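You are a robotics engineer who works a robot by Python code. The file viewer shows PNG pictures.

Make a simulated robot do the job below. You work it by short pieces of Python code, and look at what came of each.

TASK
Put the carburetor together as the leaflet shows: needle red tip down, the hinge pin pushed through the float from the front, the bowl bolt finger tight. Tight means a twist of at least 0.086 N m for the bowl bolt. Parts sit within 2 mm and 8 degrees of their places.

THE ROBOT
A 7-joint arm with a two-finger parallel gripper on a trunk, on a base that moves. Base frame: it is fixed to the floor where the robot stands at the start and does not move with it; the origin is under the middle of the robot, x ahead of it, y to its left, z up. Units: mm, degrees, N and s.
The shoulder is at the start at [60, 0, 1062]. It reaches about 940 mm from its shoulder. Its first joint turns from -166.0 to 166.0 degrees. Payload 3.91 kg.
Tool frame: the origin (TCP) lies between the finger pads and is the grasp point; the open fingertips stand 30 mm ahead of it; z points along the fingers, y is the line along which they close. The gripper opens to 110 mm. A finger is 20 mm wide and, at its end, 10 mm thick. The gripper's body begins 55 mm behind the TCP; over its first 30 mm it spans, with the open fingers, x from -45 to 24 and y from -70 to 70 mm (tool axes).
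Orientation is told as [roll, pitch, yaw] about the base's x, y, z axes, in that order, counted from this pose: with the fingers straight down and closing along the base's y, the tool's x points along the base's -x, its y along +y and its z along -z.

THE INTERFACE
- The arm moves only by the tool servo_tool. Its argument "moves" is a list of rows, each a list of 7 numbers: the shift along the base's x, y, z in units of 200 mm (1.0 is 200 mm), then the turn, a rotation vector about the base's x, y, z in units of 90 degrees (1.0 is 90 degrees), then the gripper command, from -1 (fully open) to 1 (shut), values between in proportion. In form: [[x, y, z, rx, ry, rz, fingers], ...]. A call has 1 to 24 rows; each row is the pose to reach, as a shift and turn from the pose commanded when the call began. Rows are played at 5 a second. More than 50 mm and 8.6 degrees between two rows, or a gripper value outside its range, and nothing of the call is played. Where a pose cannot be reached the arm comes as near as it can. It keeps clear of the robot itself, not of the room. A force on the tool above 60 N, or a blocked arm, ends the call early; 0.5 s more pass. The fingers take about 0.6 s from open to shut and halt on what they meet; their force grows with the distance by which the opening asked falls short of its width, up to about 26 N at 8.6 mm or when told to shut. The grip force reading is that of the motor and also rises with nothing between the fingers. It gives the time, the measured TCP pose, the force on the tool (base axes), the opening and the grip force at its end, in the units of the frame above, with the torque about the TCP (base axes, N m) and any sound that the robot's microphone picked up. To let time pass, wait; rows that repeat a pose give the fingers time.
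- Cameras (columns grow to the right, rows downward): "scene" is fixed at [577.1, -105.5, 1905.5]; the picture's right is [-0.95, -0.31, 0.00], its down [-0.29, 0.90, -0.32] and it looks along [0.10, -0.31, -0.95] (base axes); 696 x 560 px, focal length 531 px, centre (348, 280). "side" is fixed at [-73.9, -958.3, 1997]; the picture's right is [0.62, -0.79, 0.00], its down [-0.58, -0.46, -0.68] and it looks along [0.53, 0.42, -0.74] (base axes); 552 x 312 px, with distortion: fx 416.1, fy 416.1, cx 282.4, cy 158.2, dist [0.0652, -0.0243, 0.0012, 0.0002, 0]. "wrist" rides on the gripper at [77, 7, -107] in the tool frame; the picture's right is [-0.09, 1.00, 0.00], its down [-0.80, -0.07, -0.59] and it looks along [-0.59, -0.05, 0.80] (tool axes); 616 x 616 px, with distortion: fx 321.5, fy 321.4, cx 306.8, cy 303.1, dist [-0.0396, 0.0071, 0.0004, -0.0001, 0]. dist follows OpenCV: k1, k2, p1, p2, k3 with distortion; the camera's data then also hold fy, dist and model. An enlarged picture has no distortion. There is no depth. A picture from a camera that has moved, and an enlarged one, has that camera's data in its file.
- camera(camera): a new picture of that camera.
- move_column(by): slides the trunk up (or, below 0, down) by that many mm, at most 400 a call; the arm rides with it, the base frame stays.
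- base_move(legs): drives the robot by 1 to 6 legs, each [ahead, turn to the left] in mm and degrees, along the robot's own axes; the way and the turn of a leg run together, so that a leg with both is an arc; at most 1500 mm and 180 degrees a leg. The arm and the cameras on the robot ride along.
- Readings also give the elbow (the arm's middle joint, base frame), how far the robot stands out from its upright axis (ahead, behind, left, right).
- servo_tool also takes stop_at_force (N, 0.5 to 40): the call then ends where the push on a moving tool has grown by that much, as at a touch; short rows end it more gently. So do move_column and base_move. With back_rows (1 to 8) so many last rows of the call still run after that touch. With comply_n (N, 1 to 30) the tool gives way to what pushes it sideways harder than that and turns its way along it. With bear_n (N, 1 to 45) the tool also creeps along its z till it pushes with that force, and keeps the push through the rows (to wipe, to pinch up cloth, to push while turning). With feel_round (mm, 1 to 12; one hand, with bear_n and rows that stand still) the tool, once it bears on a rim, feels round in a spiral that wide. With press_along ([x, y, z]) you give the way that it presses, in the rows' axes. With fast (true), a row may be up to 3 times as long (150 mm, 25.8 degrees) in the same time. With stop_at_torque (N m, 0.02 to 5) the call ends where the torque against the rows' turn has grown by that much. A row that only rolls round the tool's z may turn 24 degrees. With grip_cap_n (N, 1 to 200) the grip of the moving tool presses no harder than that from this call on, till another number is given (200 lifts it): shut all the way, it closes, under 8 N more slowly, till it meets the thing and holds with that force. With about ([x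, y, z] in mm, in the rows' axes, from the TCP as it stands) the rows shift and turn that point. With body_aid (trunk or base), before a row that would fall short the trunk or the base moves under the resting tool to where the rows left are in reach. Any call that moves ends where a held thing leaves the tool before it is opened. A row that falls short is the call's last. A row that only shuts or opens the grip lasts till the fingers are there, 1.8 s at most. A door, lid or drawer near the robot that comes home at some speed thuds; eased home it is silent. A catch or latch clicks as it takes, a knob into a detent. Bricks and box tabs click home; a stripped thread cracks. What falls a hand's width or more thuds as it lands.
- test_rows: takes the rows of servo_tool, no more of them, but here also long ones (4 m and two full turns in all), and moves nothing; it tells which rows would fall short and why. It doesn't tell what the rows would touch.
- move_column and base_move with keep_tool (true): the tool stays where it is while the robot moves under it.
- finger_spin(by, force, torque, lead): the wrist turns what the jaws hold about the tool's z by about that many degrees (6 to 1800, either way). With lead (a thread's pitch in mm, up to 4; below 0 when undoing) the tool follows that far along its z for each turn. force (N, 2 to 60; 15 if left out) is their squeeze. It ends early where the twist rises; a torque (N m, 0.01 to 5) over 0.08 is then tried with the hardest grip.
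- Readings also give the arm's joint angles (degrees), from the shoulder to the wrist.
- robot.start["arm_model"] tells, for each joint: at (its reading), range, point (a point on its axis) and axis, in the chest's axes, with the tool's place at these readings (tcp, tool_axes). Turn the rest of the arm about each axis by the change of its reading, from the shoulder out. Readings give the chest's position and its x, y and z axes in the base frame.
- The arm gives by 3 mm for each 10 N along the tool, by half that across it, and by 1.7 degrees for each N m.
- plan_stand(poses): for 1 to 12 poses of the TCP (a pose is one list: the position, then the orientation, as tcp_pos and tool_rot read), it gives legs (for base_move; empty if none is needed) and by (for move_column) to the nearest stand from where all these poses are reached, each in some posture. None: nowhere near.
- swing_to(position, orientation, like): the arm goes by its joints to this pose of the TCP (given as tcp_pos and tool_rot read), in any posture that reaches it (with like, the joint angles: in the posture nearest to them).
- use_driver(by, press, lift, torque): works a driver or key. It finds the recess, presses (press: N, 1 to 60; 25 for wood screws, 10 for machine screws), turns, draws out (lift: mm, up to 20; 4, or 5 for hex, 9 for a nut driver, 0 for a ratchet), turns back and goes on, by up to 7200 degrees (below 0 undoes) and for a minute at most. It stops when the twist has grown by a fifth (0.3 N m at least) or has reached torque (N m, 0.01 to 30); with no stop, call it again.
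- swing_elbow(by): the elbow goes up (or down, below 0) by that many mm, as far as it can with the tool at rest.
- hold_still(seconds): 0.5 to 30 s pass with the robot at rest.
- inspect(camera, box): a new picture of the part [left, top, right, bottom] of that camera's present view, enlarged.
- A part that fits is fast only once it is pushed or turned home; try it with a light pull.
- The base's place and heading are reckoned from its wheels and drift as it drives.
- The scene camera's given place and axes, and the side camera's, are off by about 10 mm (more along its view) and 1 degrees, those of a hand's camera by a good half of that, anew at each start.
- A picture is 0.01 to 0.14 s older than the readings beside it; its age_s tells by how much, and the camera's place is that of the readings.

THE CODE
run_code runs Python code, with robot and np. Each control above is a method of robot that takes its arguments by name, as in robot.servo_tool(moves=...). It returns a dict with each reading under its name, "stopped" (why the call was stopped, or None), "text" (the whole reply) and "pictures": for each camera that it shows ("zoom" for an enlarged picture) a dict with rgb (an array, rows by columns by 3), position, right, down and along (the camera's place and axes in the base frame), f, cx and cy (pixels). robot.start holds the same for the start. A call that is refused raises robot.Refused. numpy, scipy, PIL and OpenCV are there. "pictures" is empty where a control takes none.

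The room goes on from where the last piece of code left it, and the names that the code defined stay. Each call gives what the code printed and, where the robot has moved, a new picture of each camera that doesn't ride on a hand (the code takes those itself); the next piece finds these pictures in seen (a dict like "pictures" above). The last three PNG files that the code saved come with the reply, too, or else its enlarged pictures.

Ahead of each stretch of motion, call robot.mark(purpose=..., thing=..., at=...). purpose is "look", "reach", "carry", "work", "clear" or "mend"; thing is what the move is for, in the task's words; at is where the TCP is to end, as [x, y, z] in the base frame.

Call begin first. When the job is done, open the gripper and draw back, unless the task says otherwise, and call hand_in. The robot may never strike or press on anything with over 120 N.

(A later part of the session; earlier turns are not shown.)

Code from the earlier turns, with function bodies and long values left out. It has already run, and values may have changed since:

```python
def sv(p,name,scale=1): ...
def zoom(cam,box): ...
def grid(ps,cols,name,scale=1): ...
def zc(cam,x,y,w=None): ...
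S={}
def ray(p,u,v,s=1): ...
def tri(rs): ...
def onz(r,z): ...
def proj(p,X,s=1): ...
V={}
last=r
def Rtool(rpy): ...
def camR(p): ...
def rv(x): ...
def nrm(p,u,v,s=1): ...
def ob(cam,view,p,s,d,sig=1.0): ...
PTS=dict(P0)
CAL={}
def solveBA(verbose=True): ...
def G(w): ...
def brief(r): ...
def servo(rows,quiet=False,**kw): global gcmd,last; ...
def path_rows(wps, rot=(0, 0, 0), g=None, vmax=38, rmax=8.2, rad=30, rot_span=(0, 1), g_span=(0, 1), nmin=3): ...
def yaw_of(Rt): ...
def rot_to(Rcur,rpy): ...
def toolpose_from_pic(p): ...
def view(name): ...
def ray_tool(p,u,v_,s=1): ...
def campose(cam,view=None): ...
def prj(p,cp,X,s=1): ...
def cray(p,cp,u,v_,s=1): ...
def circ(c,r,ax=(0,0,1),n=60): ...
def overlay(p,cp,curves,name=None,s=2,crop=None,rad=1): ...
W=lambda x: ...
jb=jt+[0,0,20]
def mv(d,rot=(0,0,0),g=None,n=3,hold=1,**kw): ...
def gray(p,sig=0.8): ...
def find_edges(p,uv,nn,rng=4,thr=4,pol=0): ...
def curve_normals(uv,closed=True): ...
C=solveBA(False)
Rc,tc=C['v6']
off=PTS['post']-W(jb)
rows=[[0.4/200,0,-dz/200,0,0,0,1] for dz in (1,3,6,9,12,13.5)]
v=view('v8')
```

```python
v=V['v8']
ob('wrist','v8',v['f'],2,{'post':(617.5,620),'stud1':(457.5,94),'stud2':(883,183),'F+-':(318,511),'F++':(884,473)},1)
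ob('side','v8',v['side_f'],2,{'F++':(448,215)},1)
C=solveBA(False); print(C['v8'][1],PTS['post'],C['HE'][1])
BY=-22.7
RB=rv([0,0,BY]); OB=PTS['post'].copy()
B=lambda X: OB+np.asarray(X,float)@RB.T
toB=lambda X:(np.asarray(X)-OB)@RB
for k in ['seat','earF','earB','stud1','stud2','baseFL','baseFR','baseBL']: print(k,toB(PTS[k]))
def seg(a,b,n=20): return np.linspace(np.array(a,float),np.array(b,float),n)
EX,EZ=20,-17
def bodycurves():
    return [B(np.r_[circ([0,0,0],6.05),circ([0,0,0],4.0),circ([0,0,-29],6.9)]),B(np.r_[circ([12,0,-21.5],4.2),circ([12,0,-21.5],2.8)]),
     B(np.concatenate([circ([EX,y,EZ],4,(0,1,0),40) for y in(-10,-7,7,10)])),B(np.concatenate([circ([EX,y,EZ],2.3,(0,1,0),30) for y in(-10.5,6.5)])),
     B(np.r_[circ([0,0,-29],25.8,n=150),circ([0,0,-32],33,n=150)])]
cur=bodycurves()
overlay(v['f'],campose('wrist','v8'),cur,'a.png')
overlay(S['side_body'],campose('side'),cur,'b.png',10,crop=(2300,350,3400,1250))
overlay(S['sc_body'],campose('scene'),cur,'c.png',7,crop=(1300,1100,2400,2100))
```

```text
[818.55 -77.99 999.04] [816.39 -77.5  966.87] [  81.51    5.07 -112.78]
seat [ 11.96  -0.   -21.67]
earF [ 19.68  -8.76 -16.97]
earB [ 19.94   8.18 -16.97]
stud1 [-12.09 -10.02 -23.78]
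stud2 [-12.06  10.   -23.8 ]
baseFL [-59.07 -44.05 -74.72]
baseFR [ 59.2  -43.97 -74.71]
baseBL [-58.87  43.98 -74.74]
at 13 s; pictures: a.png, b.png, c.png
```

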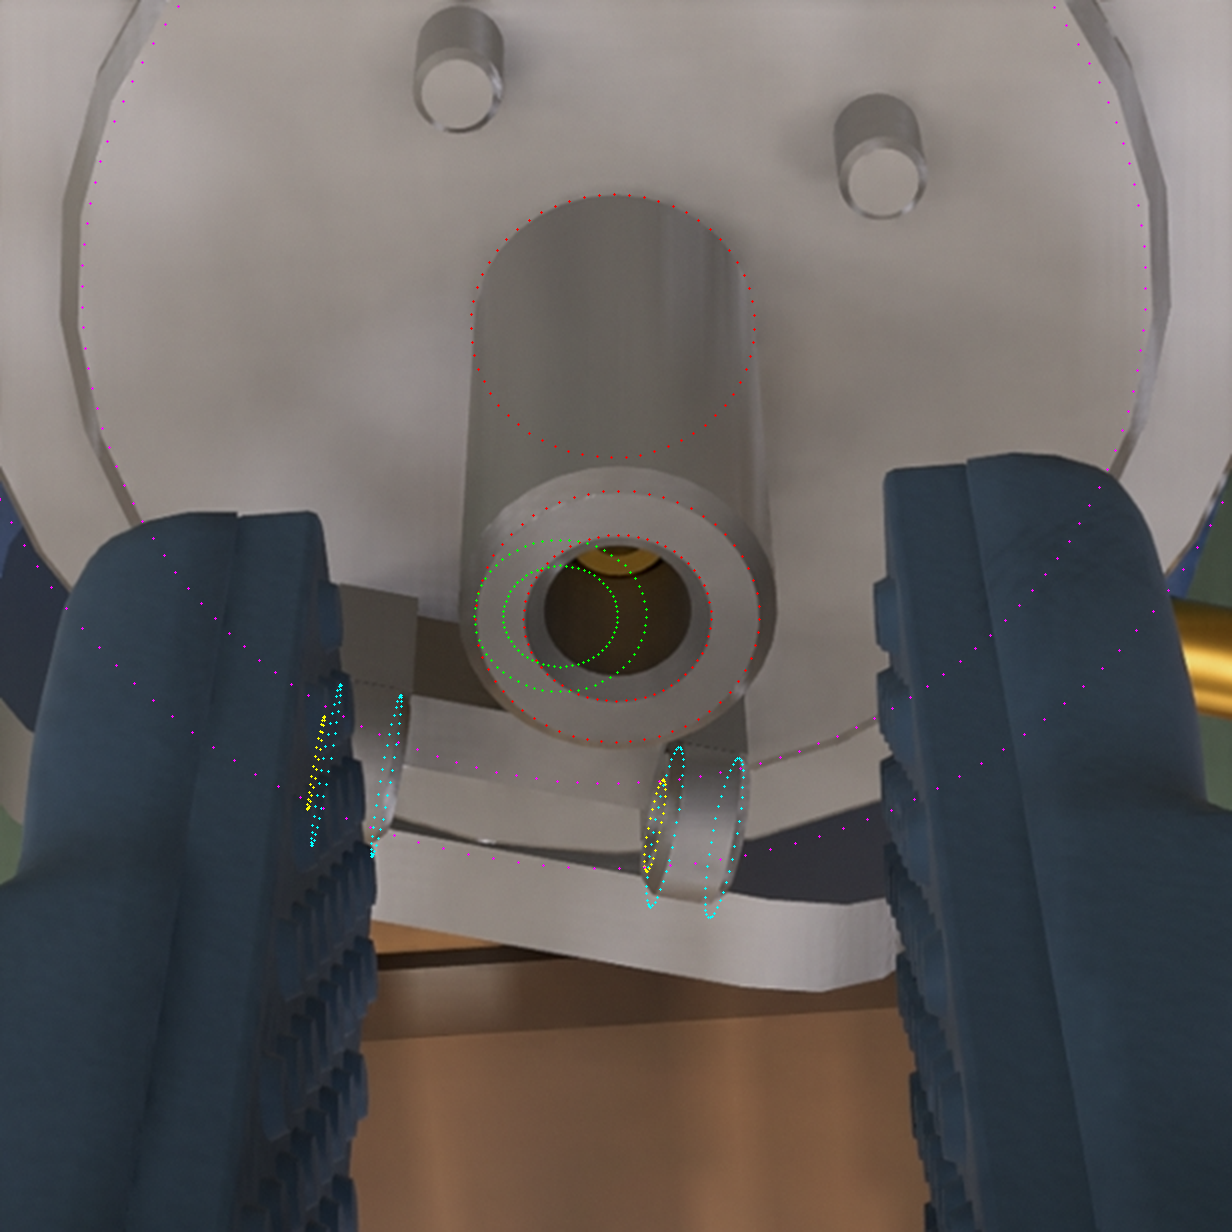

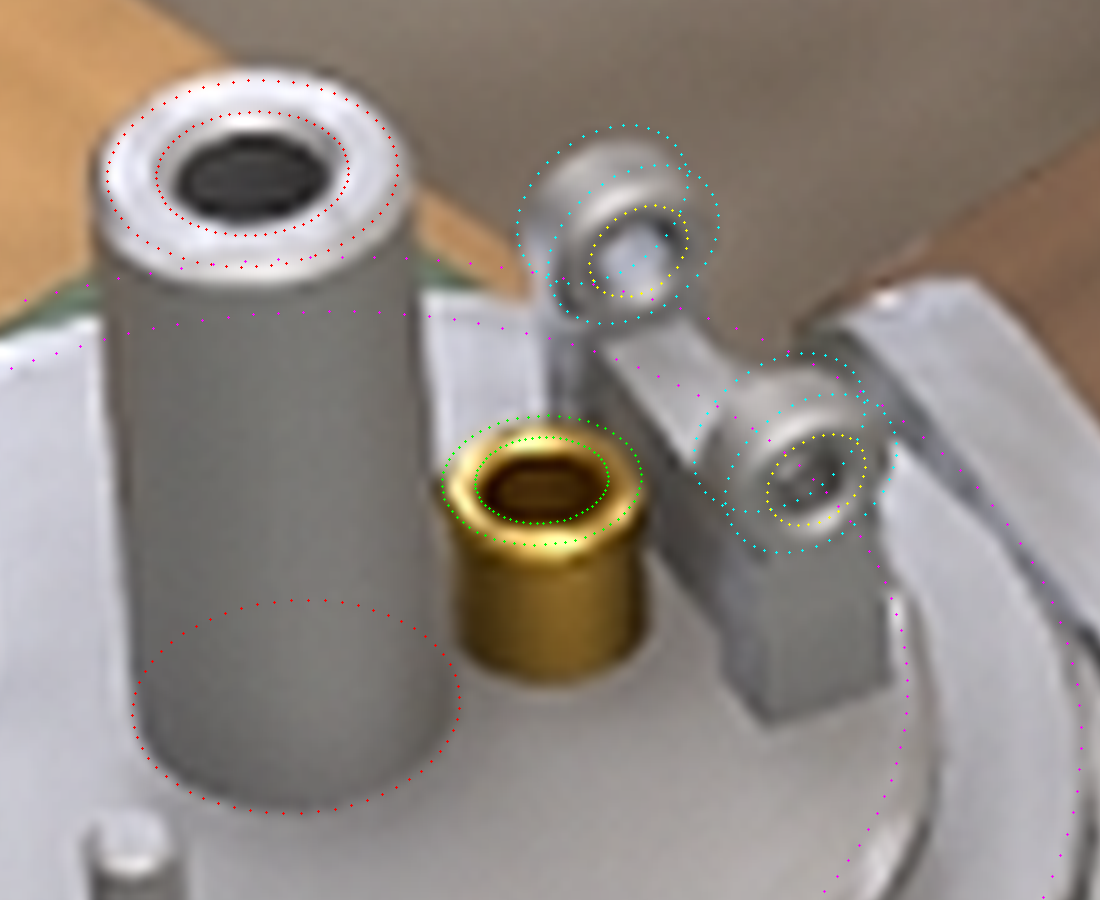

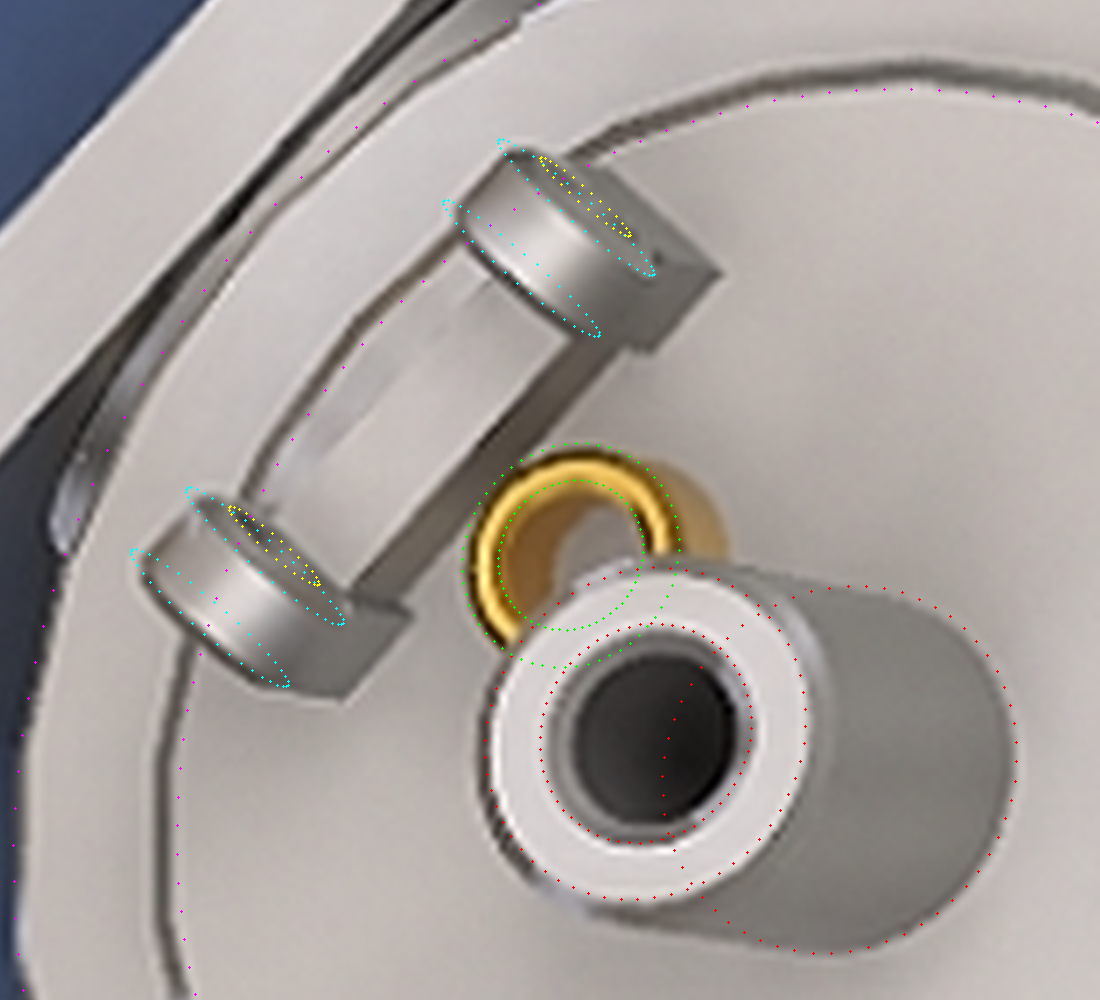

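```python
EX,EZ=19.9,-17.3
Rc,tc=CAL['v8']
tgt=PTS['needle']-Rtool([0,0,BY])@np.array([6.7,0,25]); print(PTS['needle'],tgt)
robot.mark(purpose='reach',thing='needle',at=list(tgt))
rows=path_rows([[0,0,16],[-70,-50,10],tgt+[0,0,45]-tc,tgt-tc],rot_to(Rc,[0,0,BY]),G(16),rad=30,vmax=32,rot_span=(0.1,0.8));print(len(rows))
r=servo(rows+[rows[-1]])
v=view('v9'); v['f']=zc('wrist',313,250); v['b']=zc('wrist',313,250,280); v['side_f']=zc('side',240,160,60)
sv(v['f'],'a.png',2); sv(v['b'],'b.png',2); sv(v['side_f'],'c.png',2)
```

```text
[ 619.07 -215.8   889.42] [ 625.25 -218.39  914.42]
13
{'clock': 16.1, 'tcp_pos': [624.6, -218.9, 914.7], 'tool_rot': [0.1, -0.1, -22.5], 'contact_force': [0.2, 0.0, 0.1], 'torque': [0.02, 0.02, 0.02], 'grip_width': 15.9, 'finger_force': 0.0, 'stopped': None} j [22.8, 24.9, -10.4, 122.4, 8.1, 33.3, -16.7] chest [211.6, 0.0, 1062.4]
  | joints allow a turn about the tool's z of: [240.0, -220.0]
at 16 s; pictures: scene, side, a.png, b.png, c.png
```

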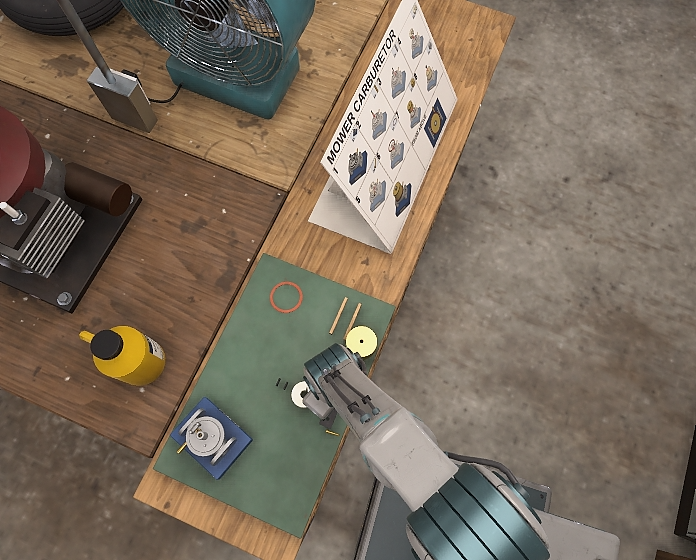

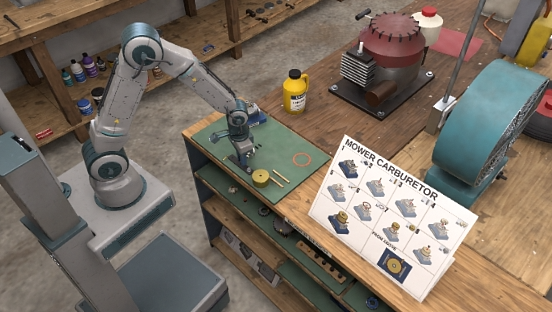

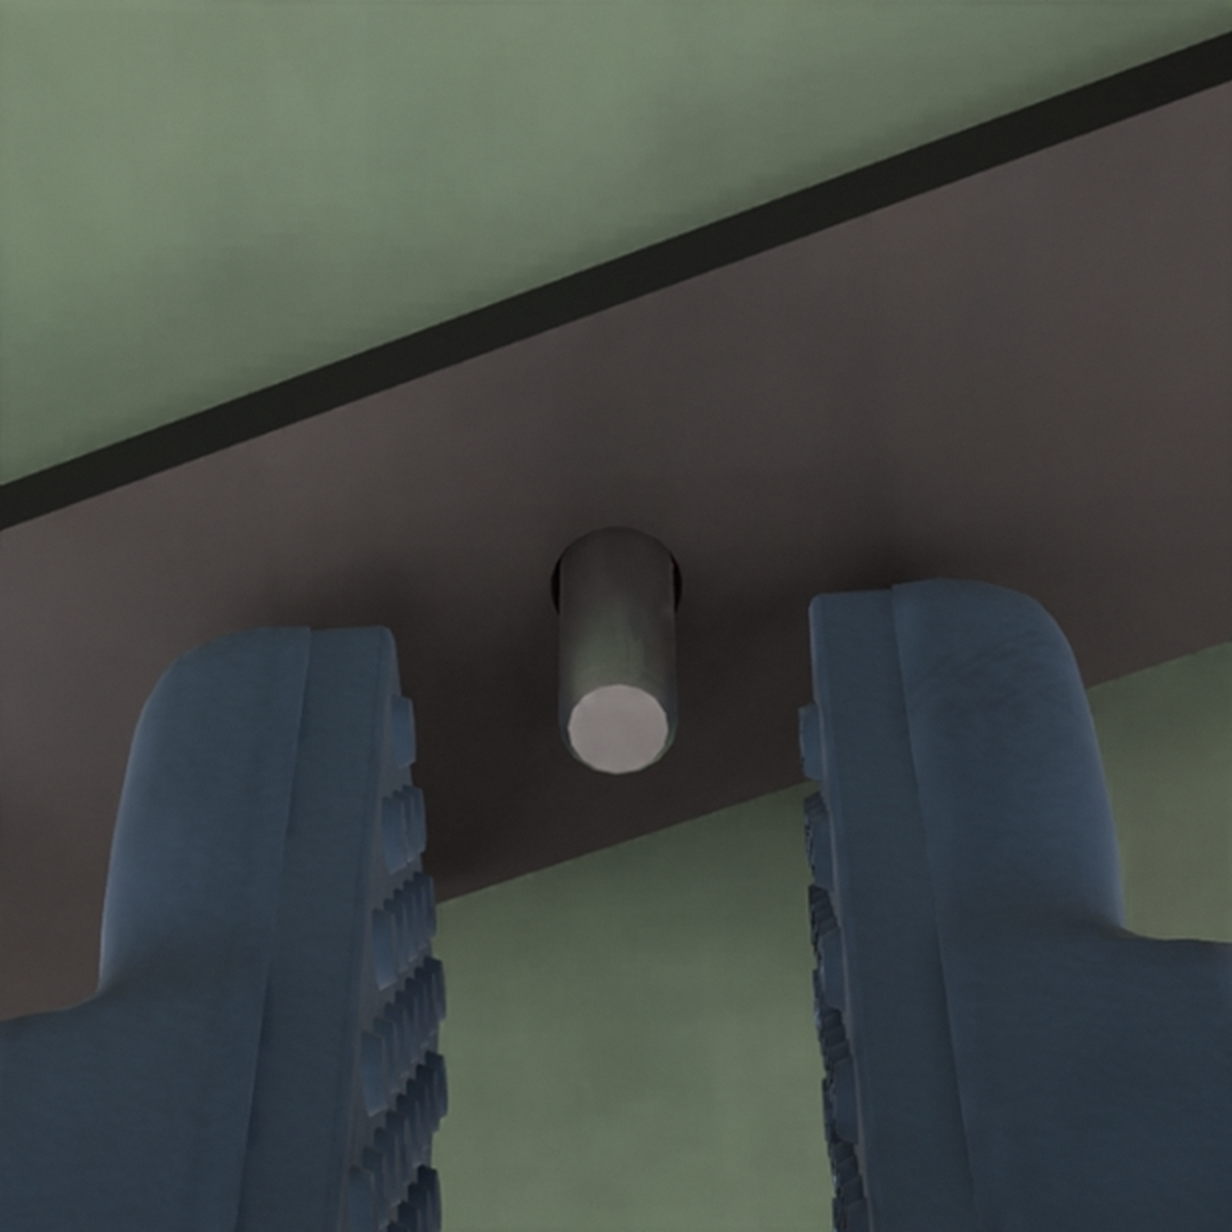

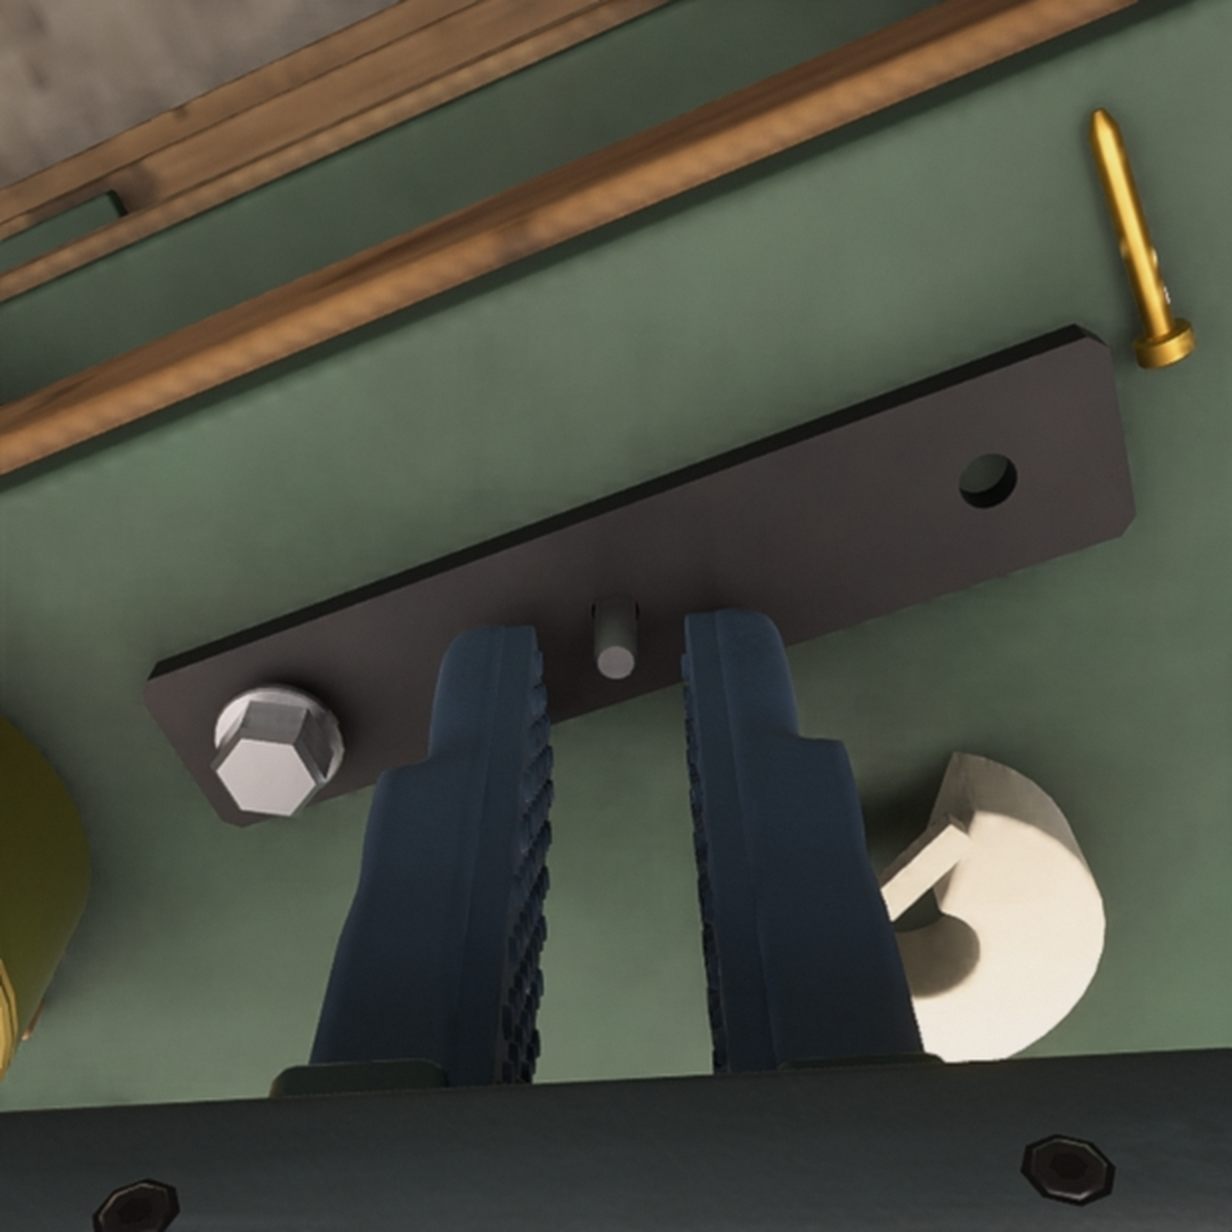

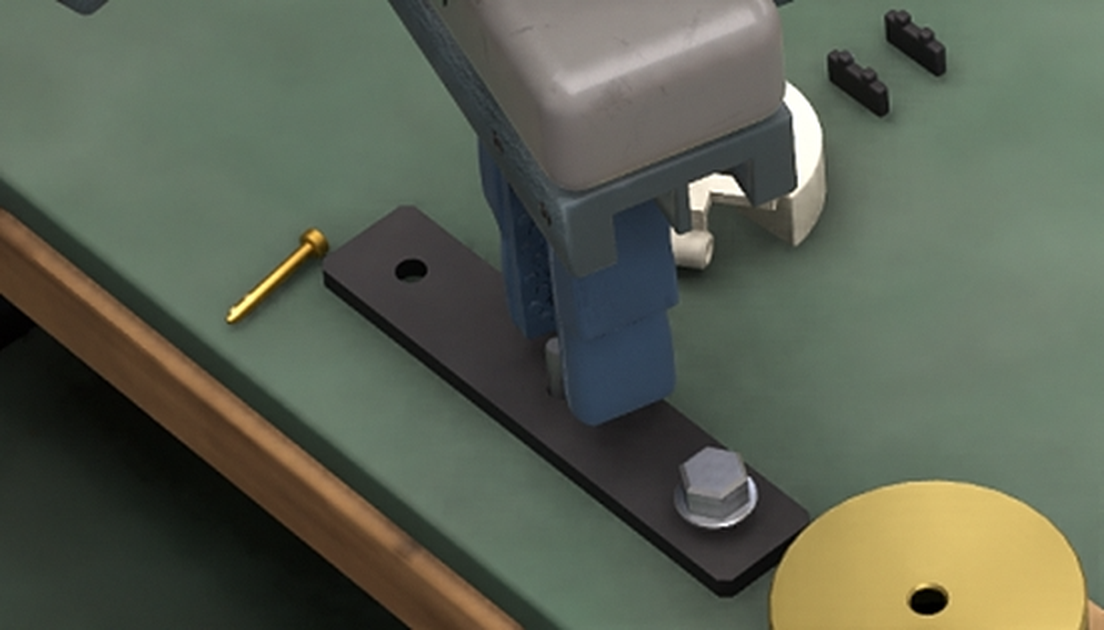

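```python
ob('wrist','v9',v['f'],2,{'needle':(618,729),'F+-':(391,626),'F++':(810,597)},1)
ob('wrist','v9',v['b'],2,{'rkA':(1086,335),'rkB':(1110,347),'rkC':(1135,516),'rkD':(1122,535),'rkE':(149,679),'rkF':(143,699),'rkG':(223,820),'rkH':(244,827),'bolt':(265,776),'pintip':(1100,110)},0.7)
C=solveBA(False); Rc,tc=C['v9']; print(tc,yaw_of(Rc),'needle in tool',Rc.T@(PTS['needle']-tc),C['HE'][1],PTS['post'])
# mat height from the rack's lower corner
o,d=cray(V['v3']['f'],campose('wrist','v3'),873,265,2)
print('mat',tri([(o,d),(PTS['rkA'],np.array([0,0,1.]))]),PTS['rkA'])
o,d=cray(S['side_parts'],campose('side'),665,597,2)
print('mat',tri([(o,d),(PTS['rkE'],np.array([0,0,1.]))]))
```

```text
[ 624.76 -218.94  915.21] [ -0.    -0.15 -22.47] needle in tool [ 6.4   0.53 25.77] [  81.61    5.11 -112.75] [816.43 -77.6  966.91]
mat (array([ 613.26, -157.12,  871.48]), [np.float64(0.0049637118399797914), np.float64(0.004963711839987689)]) [ 613.26 -157.12  876.57]
mat (array([ 601.25, -272.34,  871.44]), [np.float64(0.05613377170851611), np.float64(0.056133771708377994)])
at 16 s; pictures: none, as the robot has not moved
```

```python
MAT=871.5
r=servo([[0,0,0,0,0,0,1]],grip_cap_n=10)
v=view('v10'); v['f']=zc('wrist',313,250); v['b']=zc('wrist',313,250,280)
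sv(v['f'],'a.png',2)
```

```text
{'clock': 17.1, 'tcp_pos': [625.4, -219.5, 914.1], 'tool_rot': [0.2, 0.0, -22.7], 'contact_force': [0.0, 0.1, 0.7], 'torque': [-0.01, -0.02, 0.01], 'grip_width': 3.9, 'finger_force': 12.0, 'stopped': None} j [22.8, 25.0, -10.4, 122.4, 8.1, 33.3, -16.5] chest [211.6, 0.0, 1062.4]
  | mean force: [0.18, 0.0, 0.15]
  | joints allow a turn about the tool's z of: [240.0, -220.0]
at 17 s; pictures: scene, side, a.png
```

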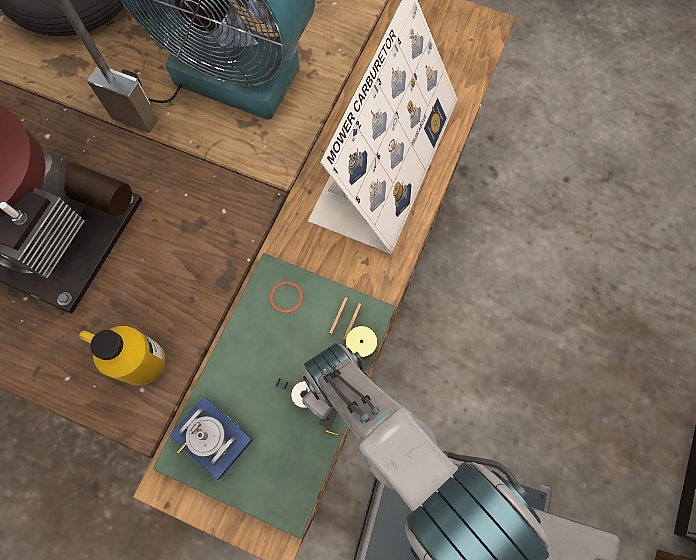

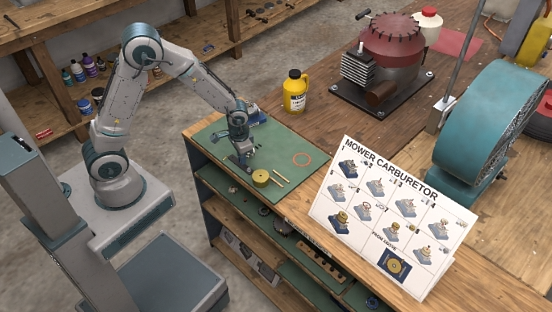

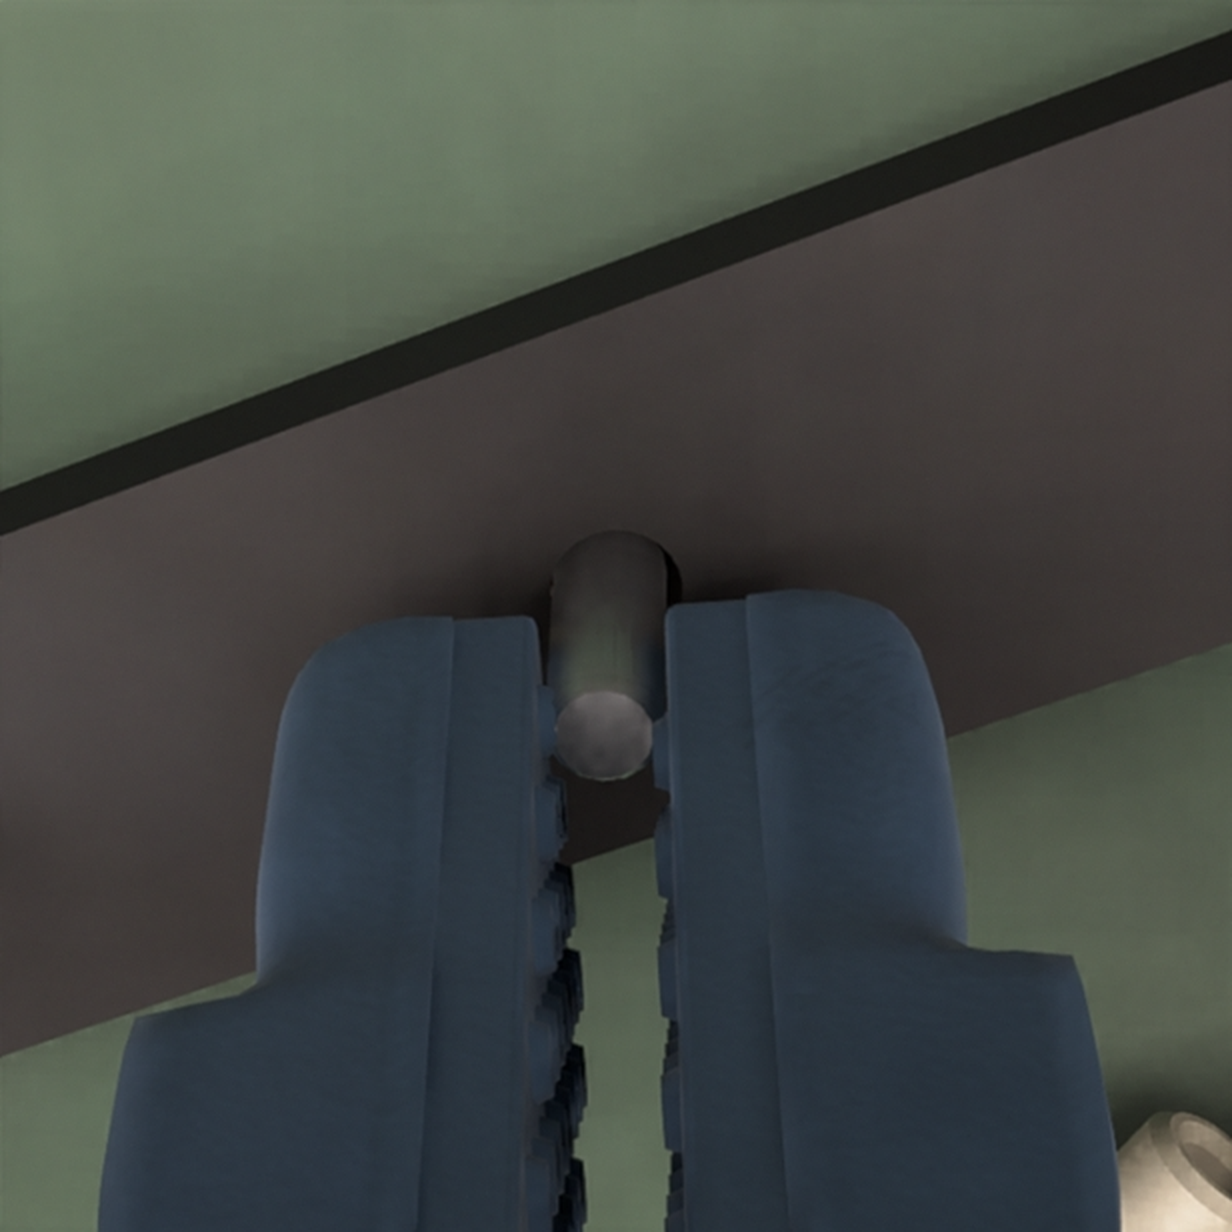

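```python
nt=onz(ray_tool(v['f'],603.5,736,2),25.5); print(nt)
tgt=B([12.2,0,4])-Rtool([0,0,BY])@np.array([nt[0],0,30]); print(tgt)
robot.mark(purpose='carry',thing='needle',at=list(tgt-[0,0,16]))
base=np.array([625.25,-218.6,914.6])
rows=path_rows([[0,0,45],[45,25,tgt[2]+20-base[2]],tgt+[0,0,32]-base,tgt-base],rad=20,vmax=28);print(len(rows))
print(np.array(rows)[-5:,:3]*200+base-tgt)
r=servo(rows+[rows[-1]])
v=view('v11'); v['f']=zc('wrist',313,235); v['b']=zc('wrist',313,190,300); v['side_f']=zc('side',249,106,60)
sv(v['f'],'a.png',2); sv(v['b'],'b.png',2); overlay(v['side_f'],campose('side'),[],'c.png',6,crop=(1100,200,2100,1200))
```

```text
[ 6.21 -0.1  25.5 ]
[ 833.37  -84.61 1000.87]
17
[[-21.41 -14.3   30.43]
 [ -3.67  -2.45  27.2 ]
 [  0.     0.    12.64]
 [  0.     0.     3.16]
 [  0.     0.     0.  ]]
{'clock': 20.8, 'tcp_pos': [832.5, -84.6, 1001.6], 'tool_rot': [-0.1, 0.2, -22.7], 'contact_force': [0.4, 0.8, -0.3], 'torque': [-0.01, 0.01, -0.01], 'grip_width': 4.1, 'finger_force': 10.6, 'stopped': None} j [3.7, 35.0, -7.1, 86.0, 4.7, 59.5, 10.7] chest [211.6, 0.1, 1062.4]
  | joints allow a turn about the tool's z of: [200.0, -220.0]
at 21 s; pictures: scene, side, a.png, b.png, c.png
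```

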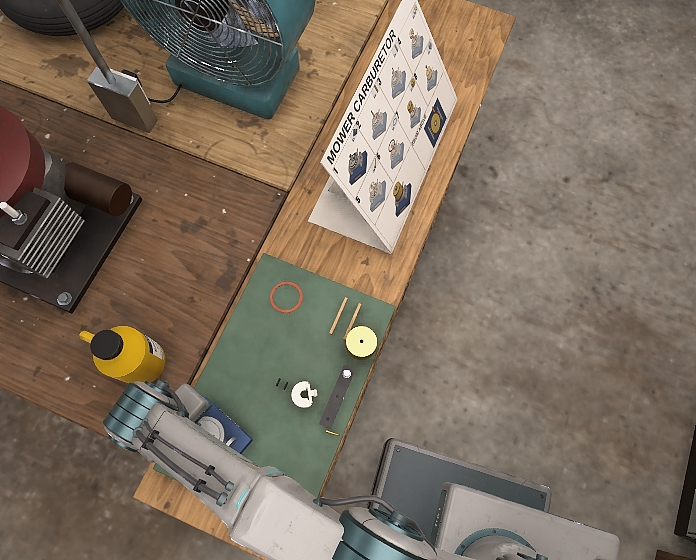

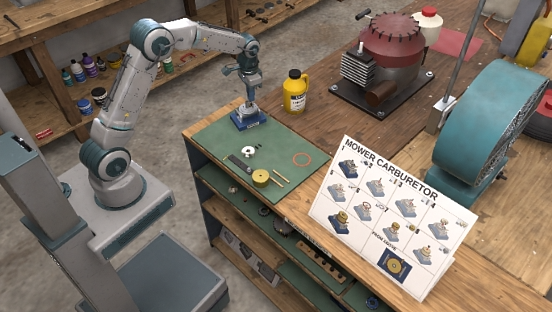

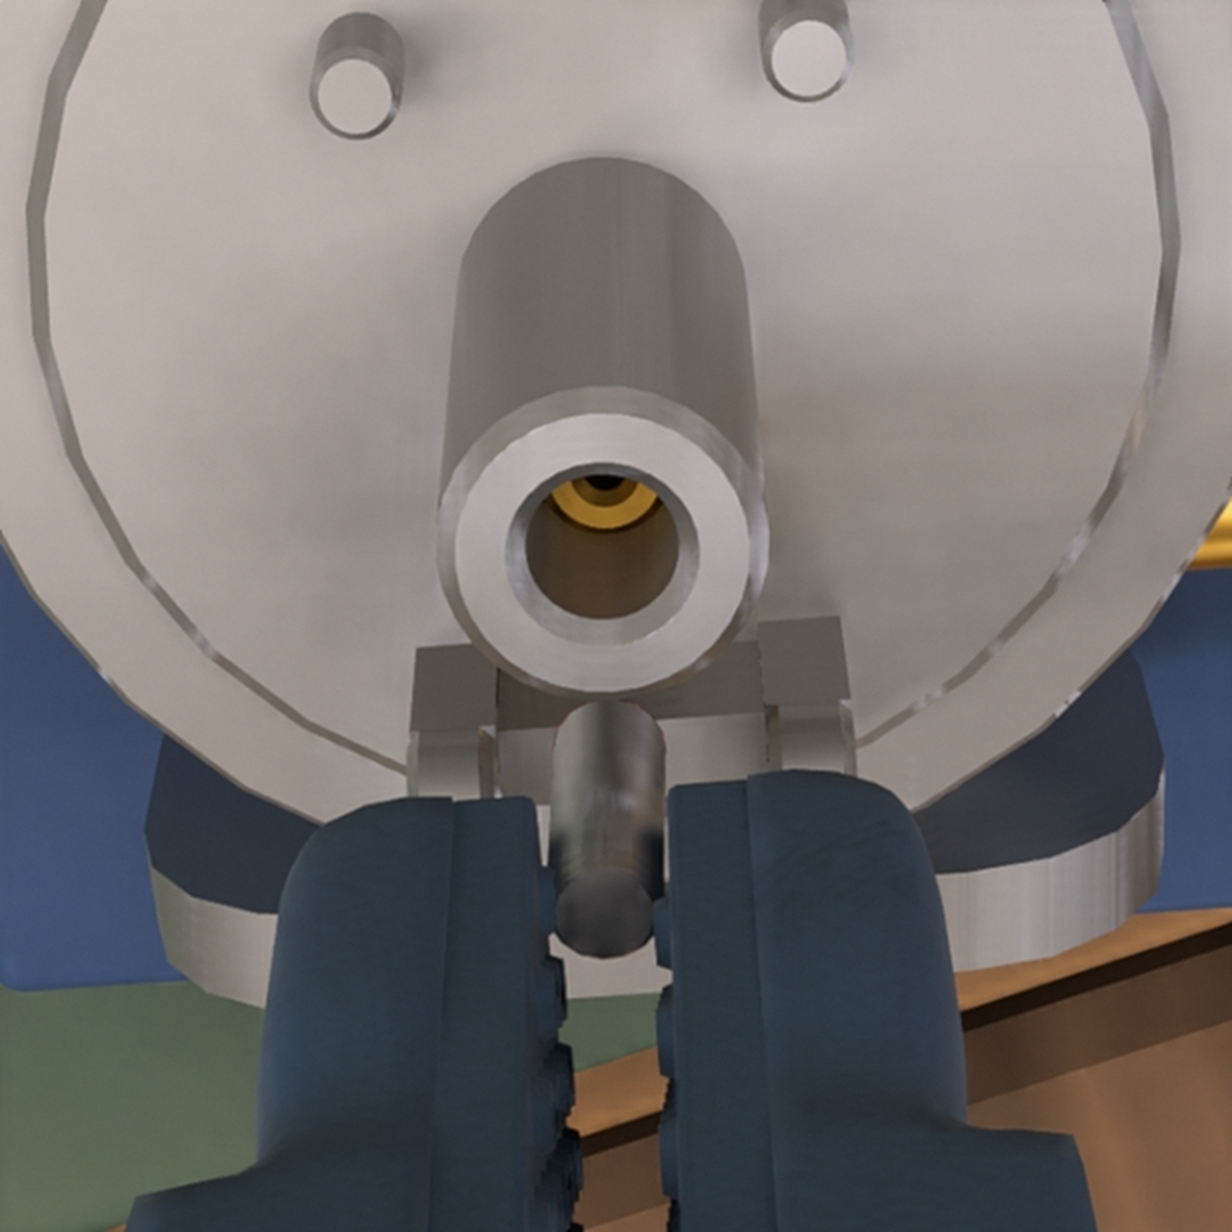

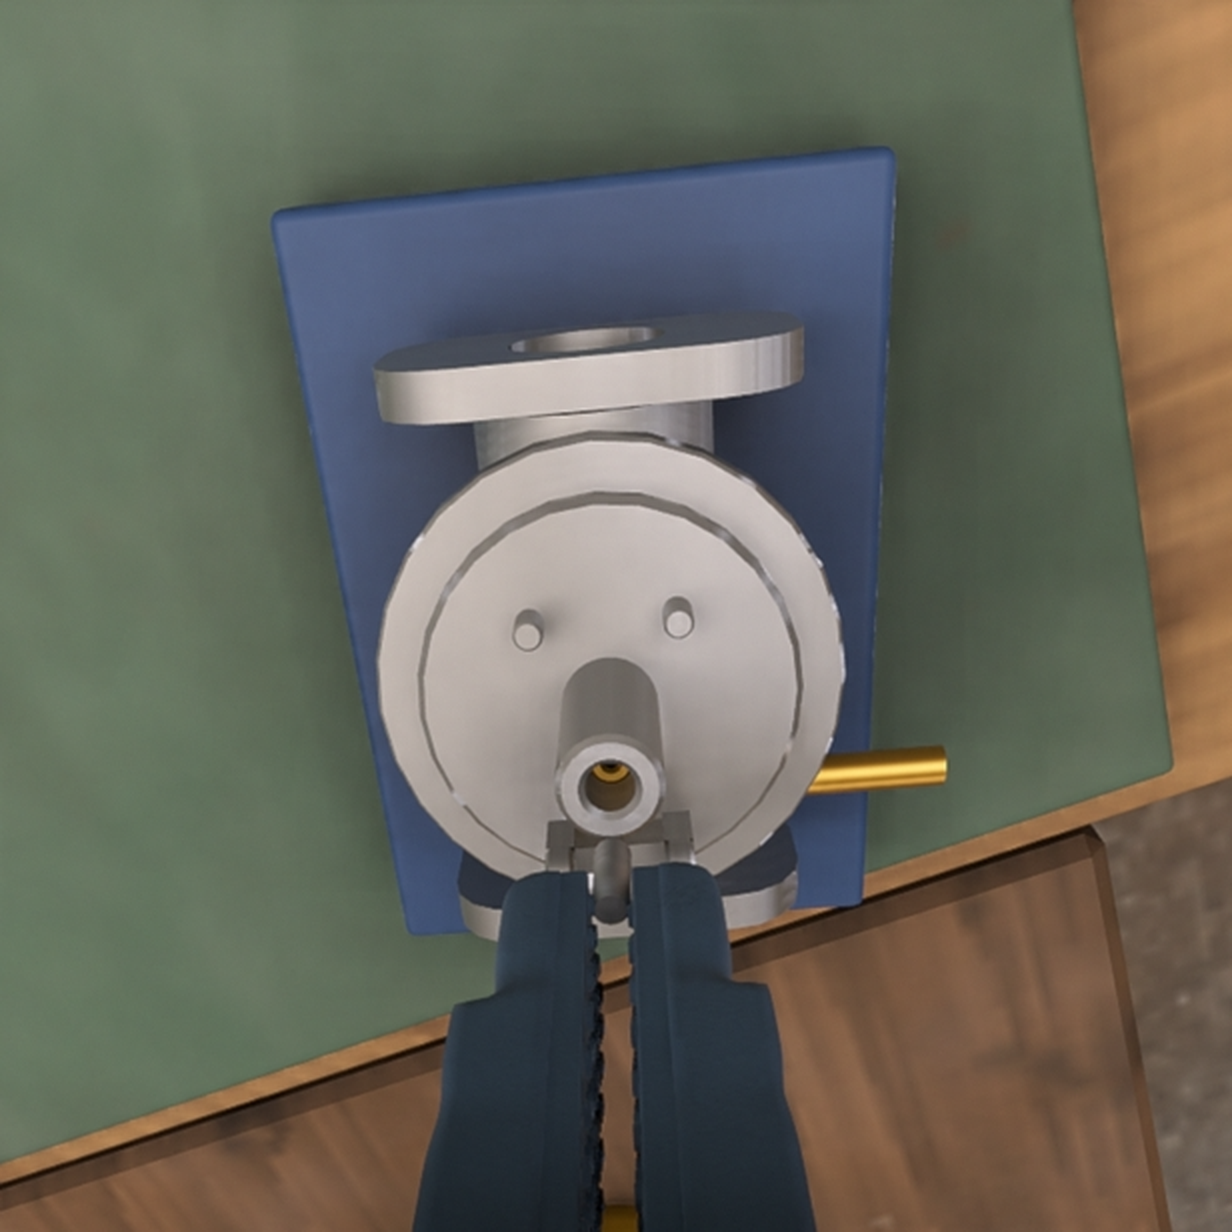

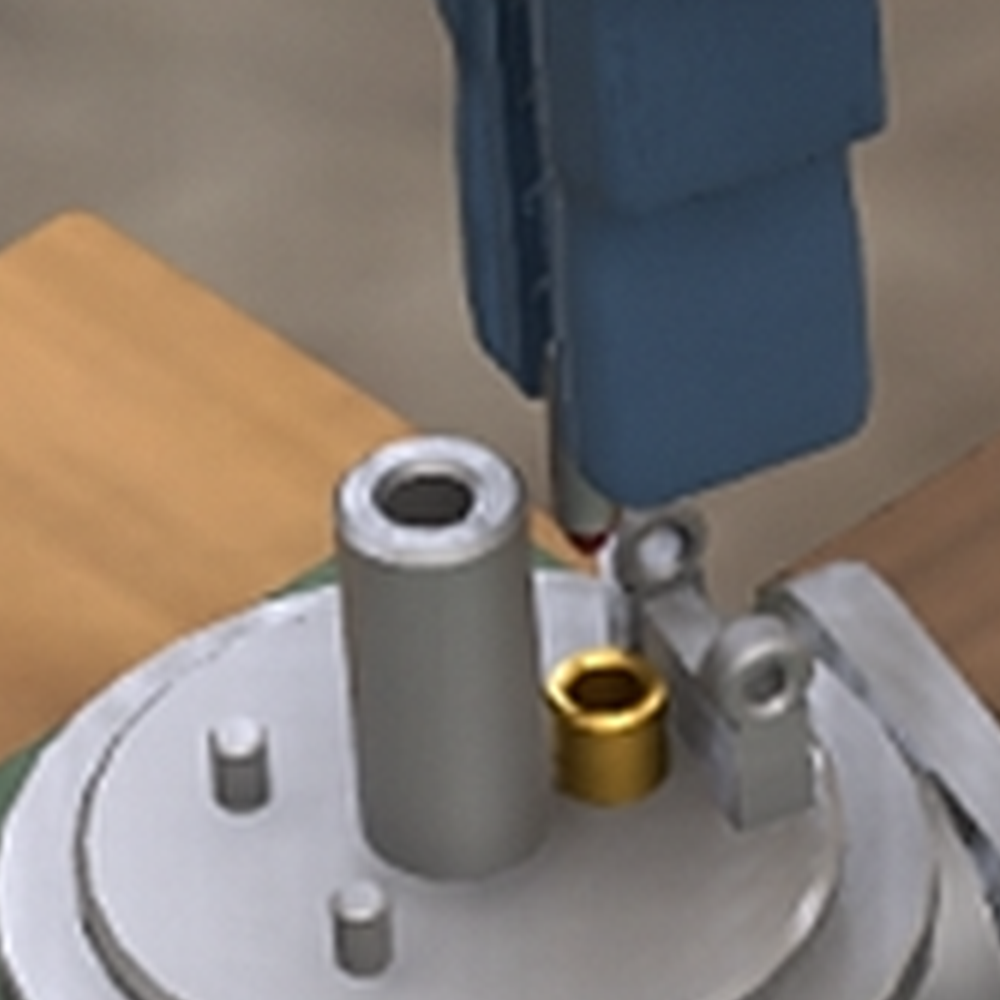

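```python
ob('wrist','v11',v['f'],2,{'post':(602.5,554),'stud1':(355,96.5),'stud2':(807,58)},1)
ob('wrist','v11',v['b'],2,{'baseFL':(276,218),'baseBL':(891,154),'baseFR':(410,932)},2)
ob('side','v11',v['side_f'],6,{'F++':(1100+534,200+400)},1)
C=solveBA(False); Rc,tc=C['v11']; OB=PTS['post'].copy()
nt=onz(ray_tool(v['f'],604,914,2),25.5); print(nt,tc,yaw_of(Rc))
tip=nt+[0,0.15,18]
cur=[circ(W(nt),2.05),circ(W(nt+[0,0.1,14]),2.5),circ(W(tip),0.5)]
overlay(v['f'],campose('wrist','v11'),cur,'a.png',4,crop=(900,1200,1550,2000));overlay(v['side_f'],campose('side'),cur,'b.png',10,crop=(2500,800,3200,1700))
print('tip in body',toB(W(tip)),'fingertip',toB(W([10,0,30])))
```

```text
[ 6.28 -0.1  25.5 ] [ 832.62  -85.17 1001.46] [ -0.08   0.07 -22.71]
tip in body [11.74 -0.71 -9.22] fingertip [ 8.04 -0.74  4.29]
at 21 s; pictures: a.png, b.png
```

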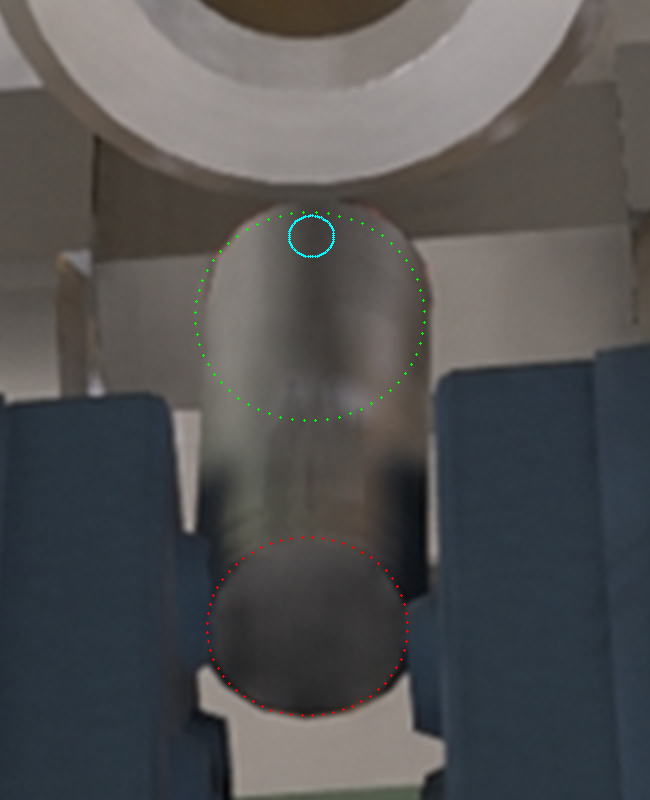

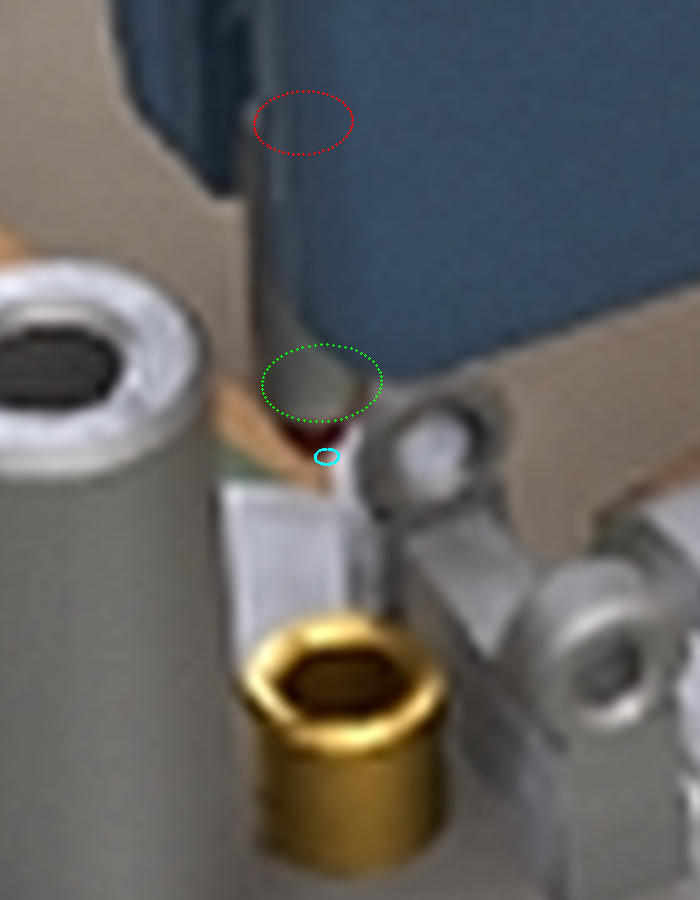

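```python
c=RB@np.array([0.55,0.6,0])
rows=[[c[0]/200,c[1]/200,-dz/200,0,0,0,1] for dz in (2,6,10,13,15,16.6)]
r=servo(rows,stop_at_force=3)
v=view('v12'); v['f']=zc('wrist',313,245); v['b']=zc('wrist',313,190,300); v['side_f']=zc('side',249,106,60)
sv(v['f'],'a.png',2); overlay(v['side_f'],campose('side'),[],'c.png',6,crop=(1100,200,2100,1200))
```

```text
{'clock': 22.3, 'tcp_pos': [834.4, -85.6, 984.2], 'tool_rot': [-0.2, 0.2, -22.7], 'contact_force': [-1.3, 0.3, 1.8], 'torque': [-0.01, 0.05, 0.0], 'grip_width': 4.1, 'finger_force': 10.5, 'stopped': None} j [3.7, 36.3, -7.0, 86.5, 4.9, 57.7, 10.7] chest [211.4, 0.0, 1062.5]
  | joints allow a turn about the tool's z of: [200.0, -220.0]
at 22 s; pictures: scene, side, a.png, c.png
```

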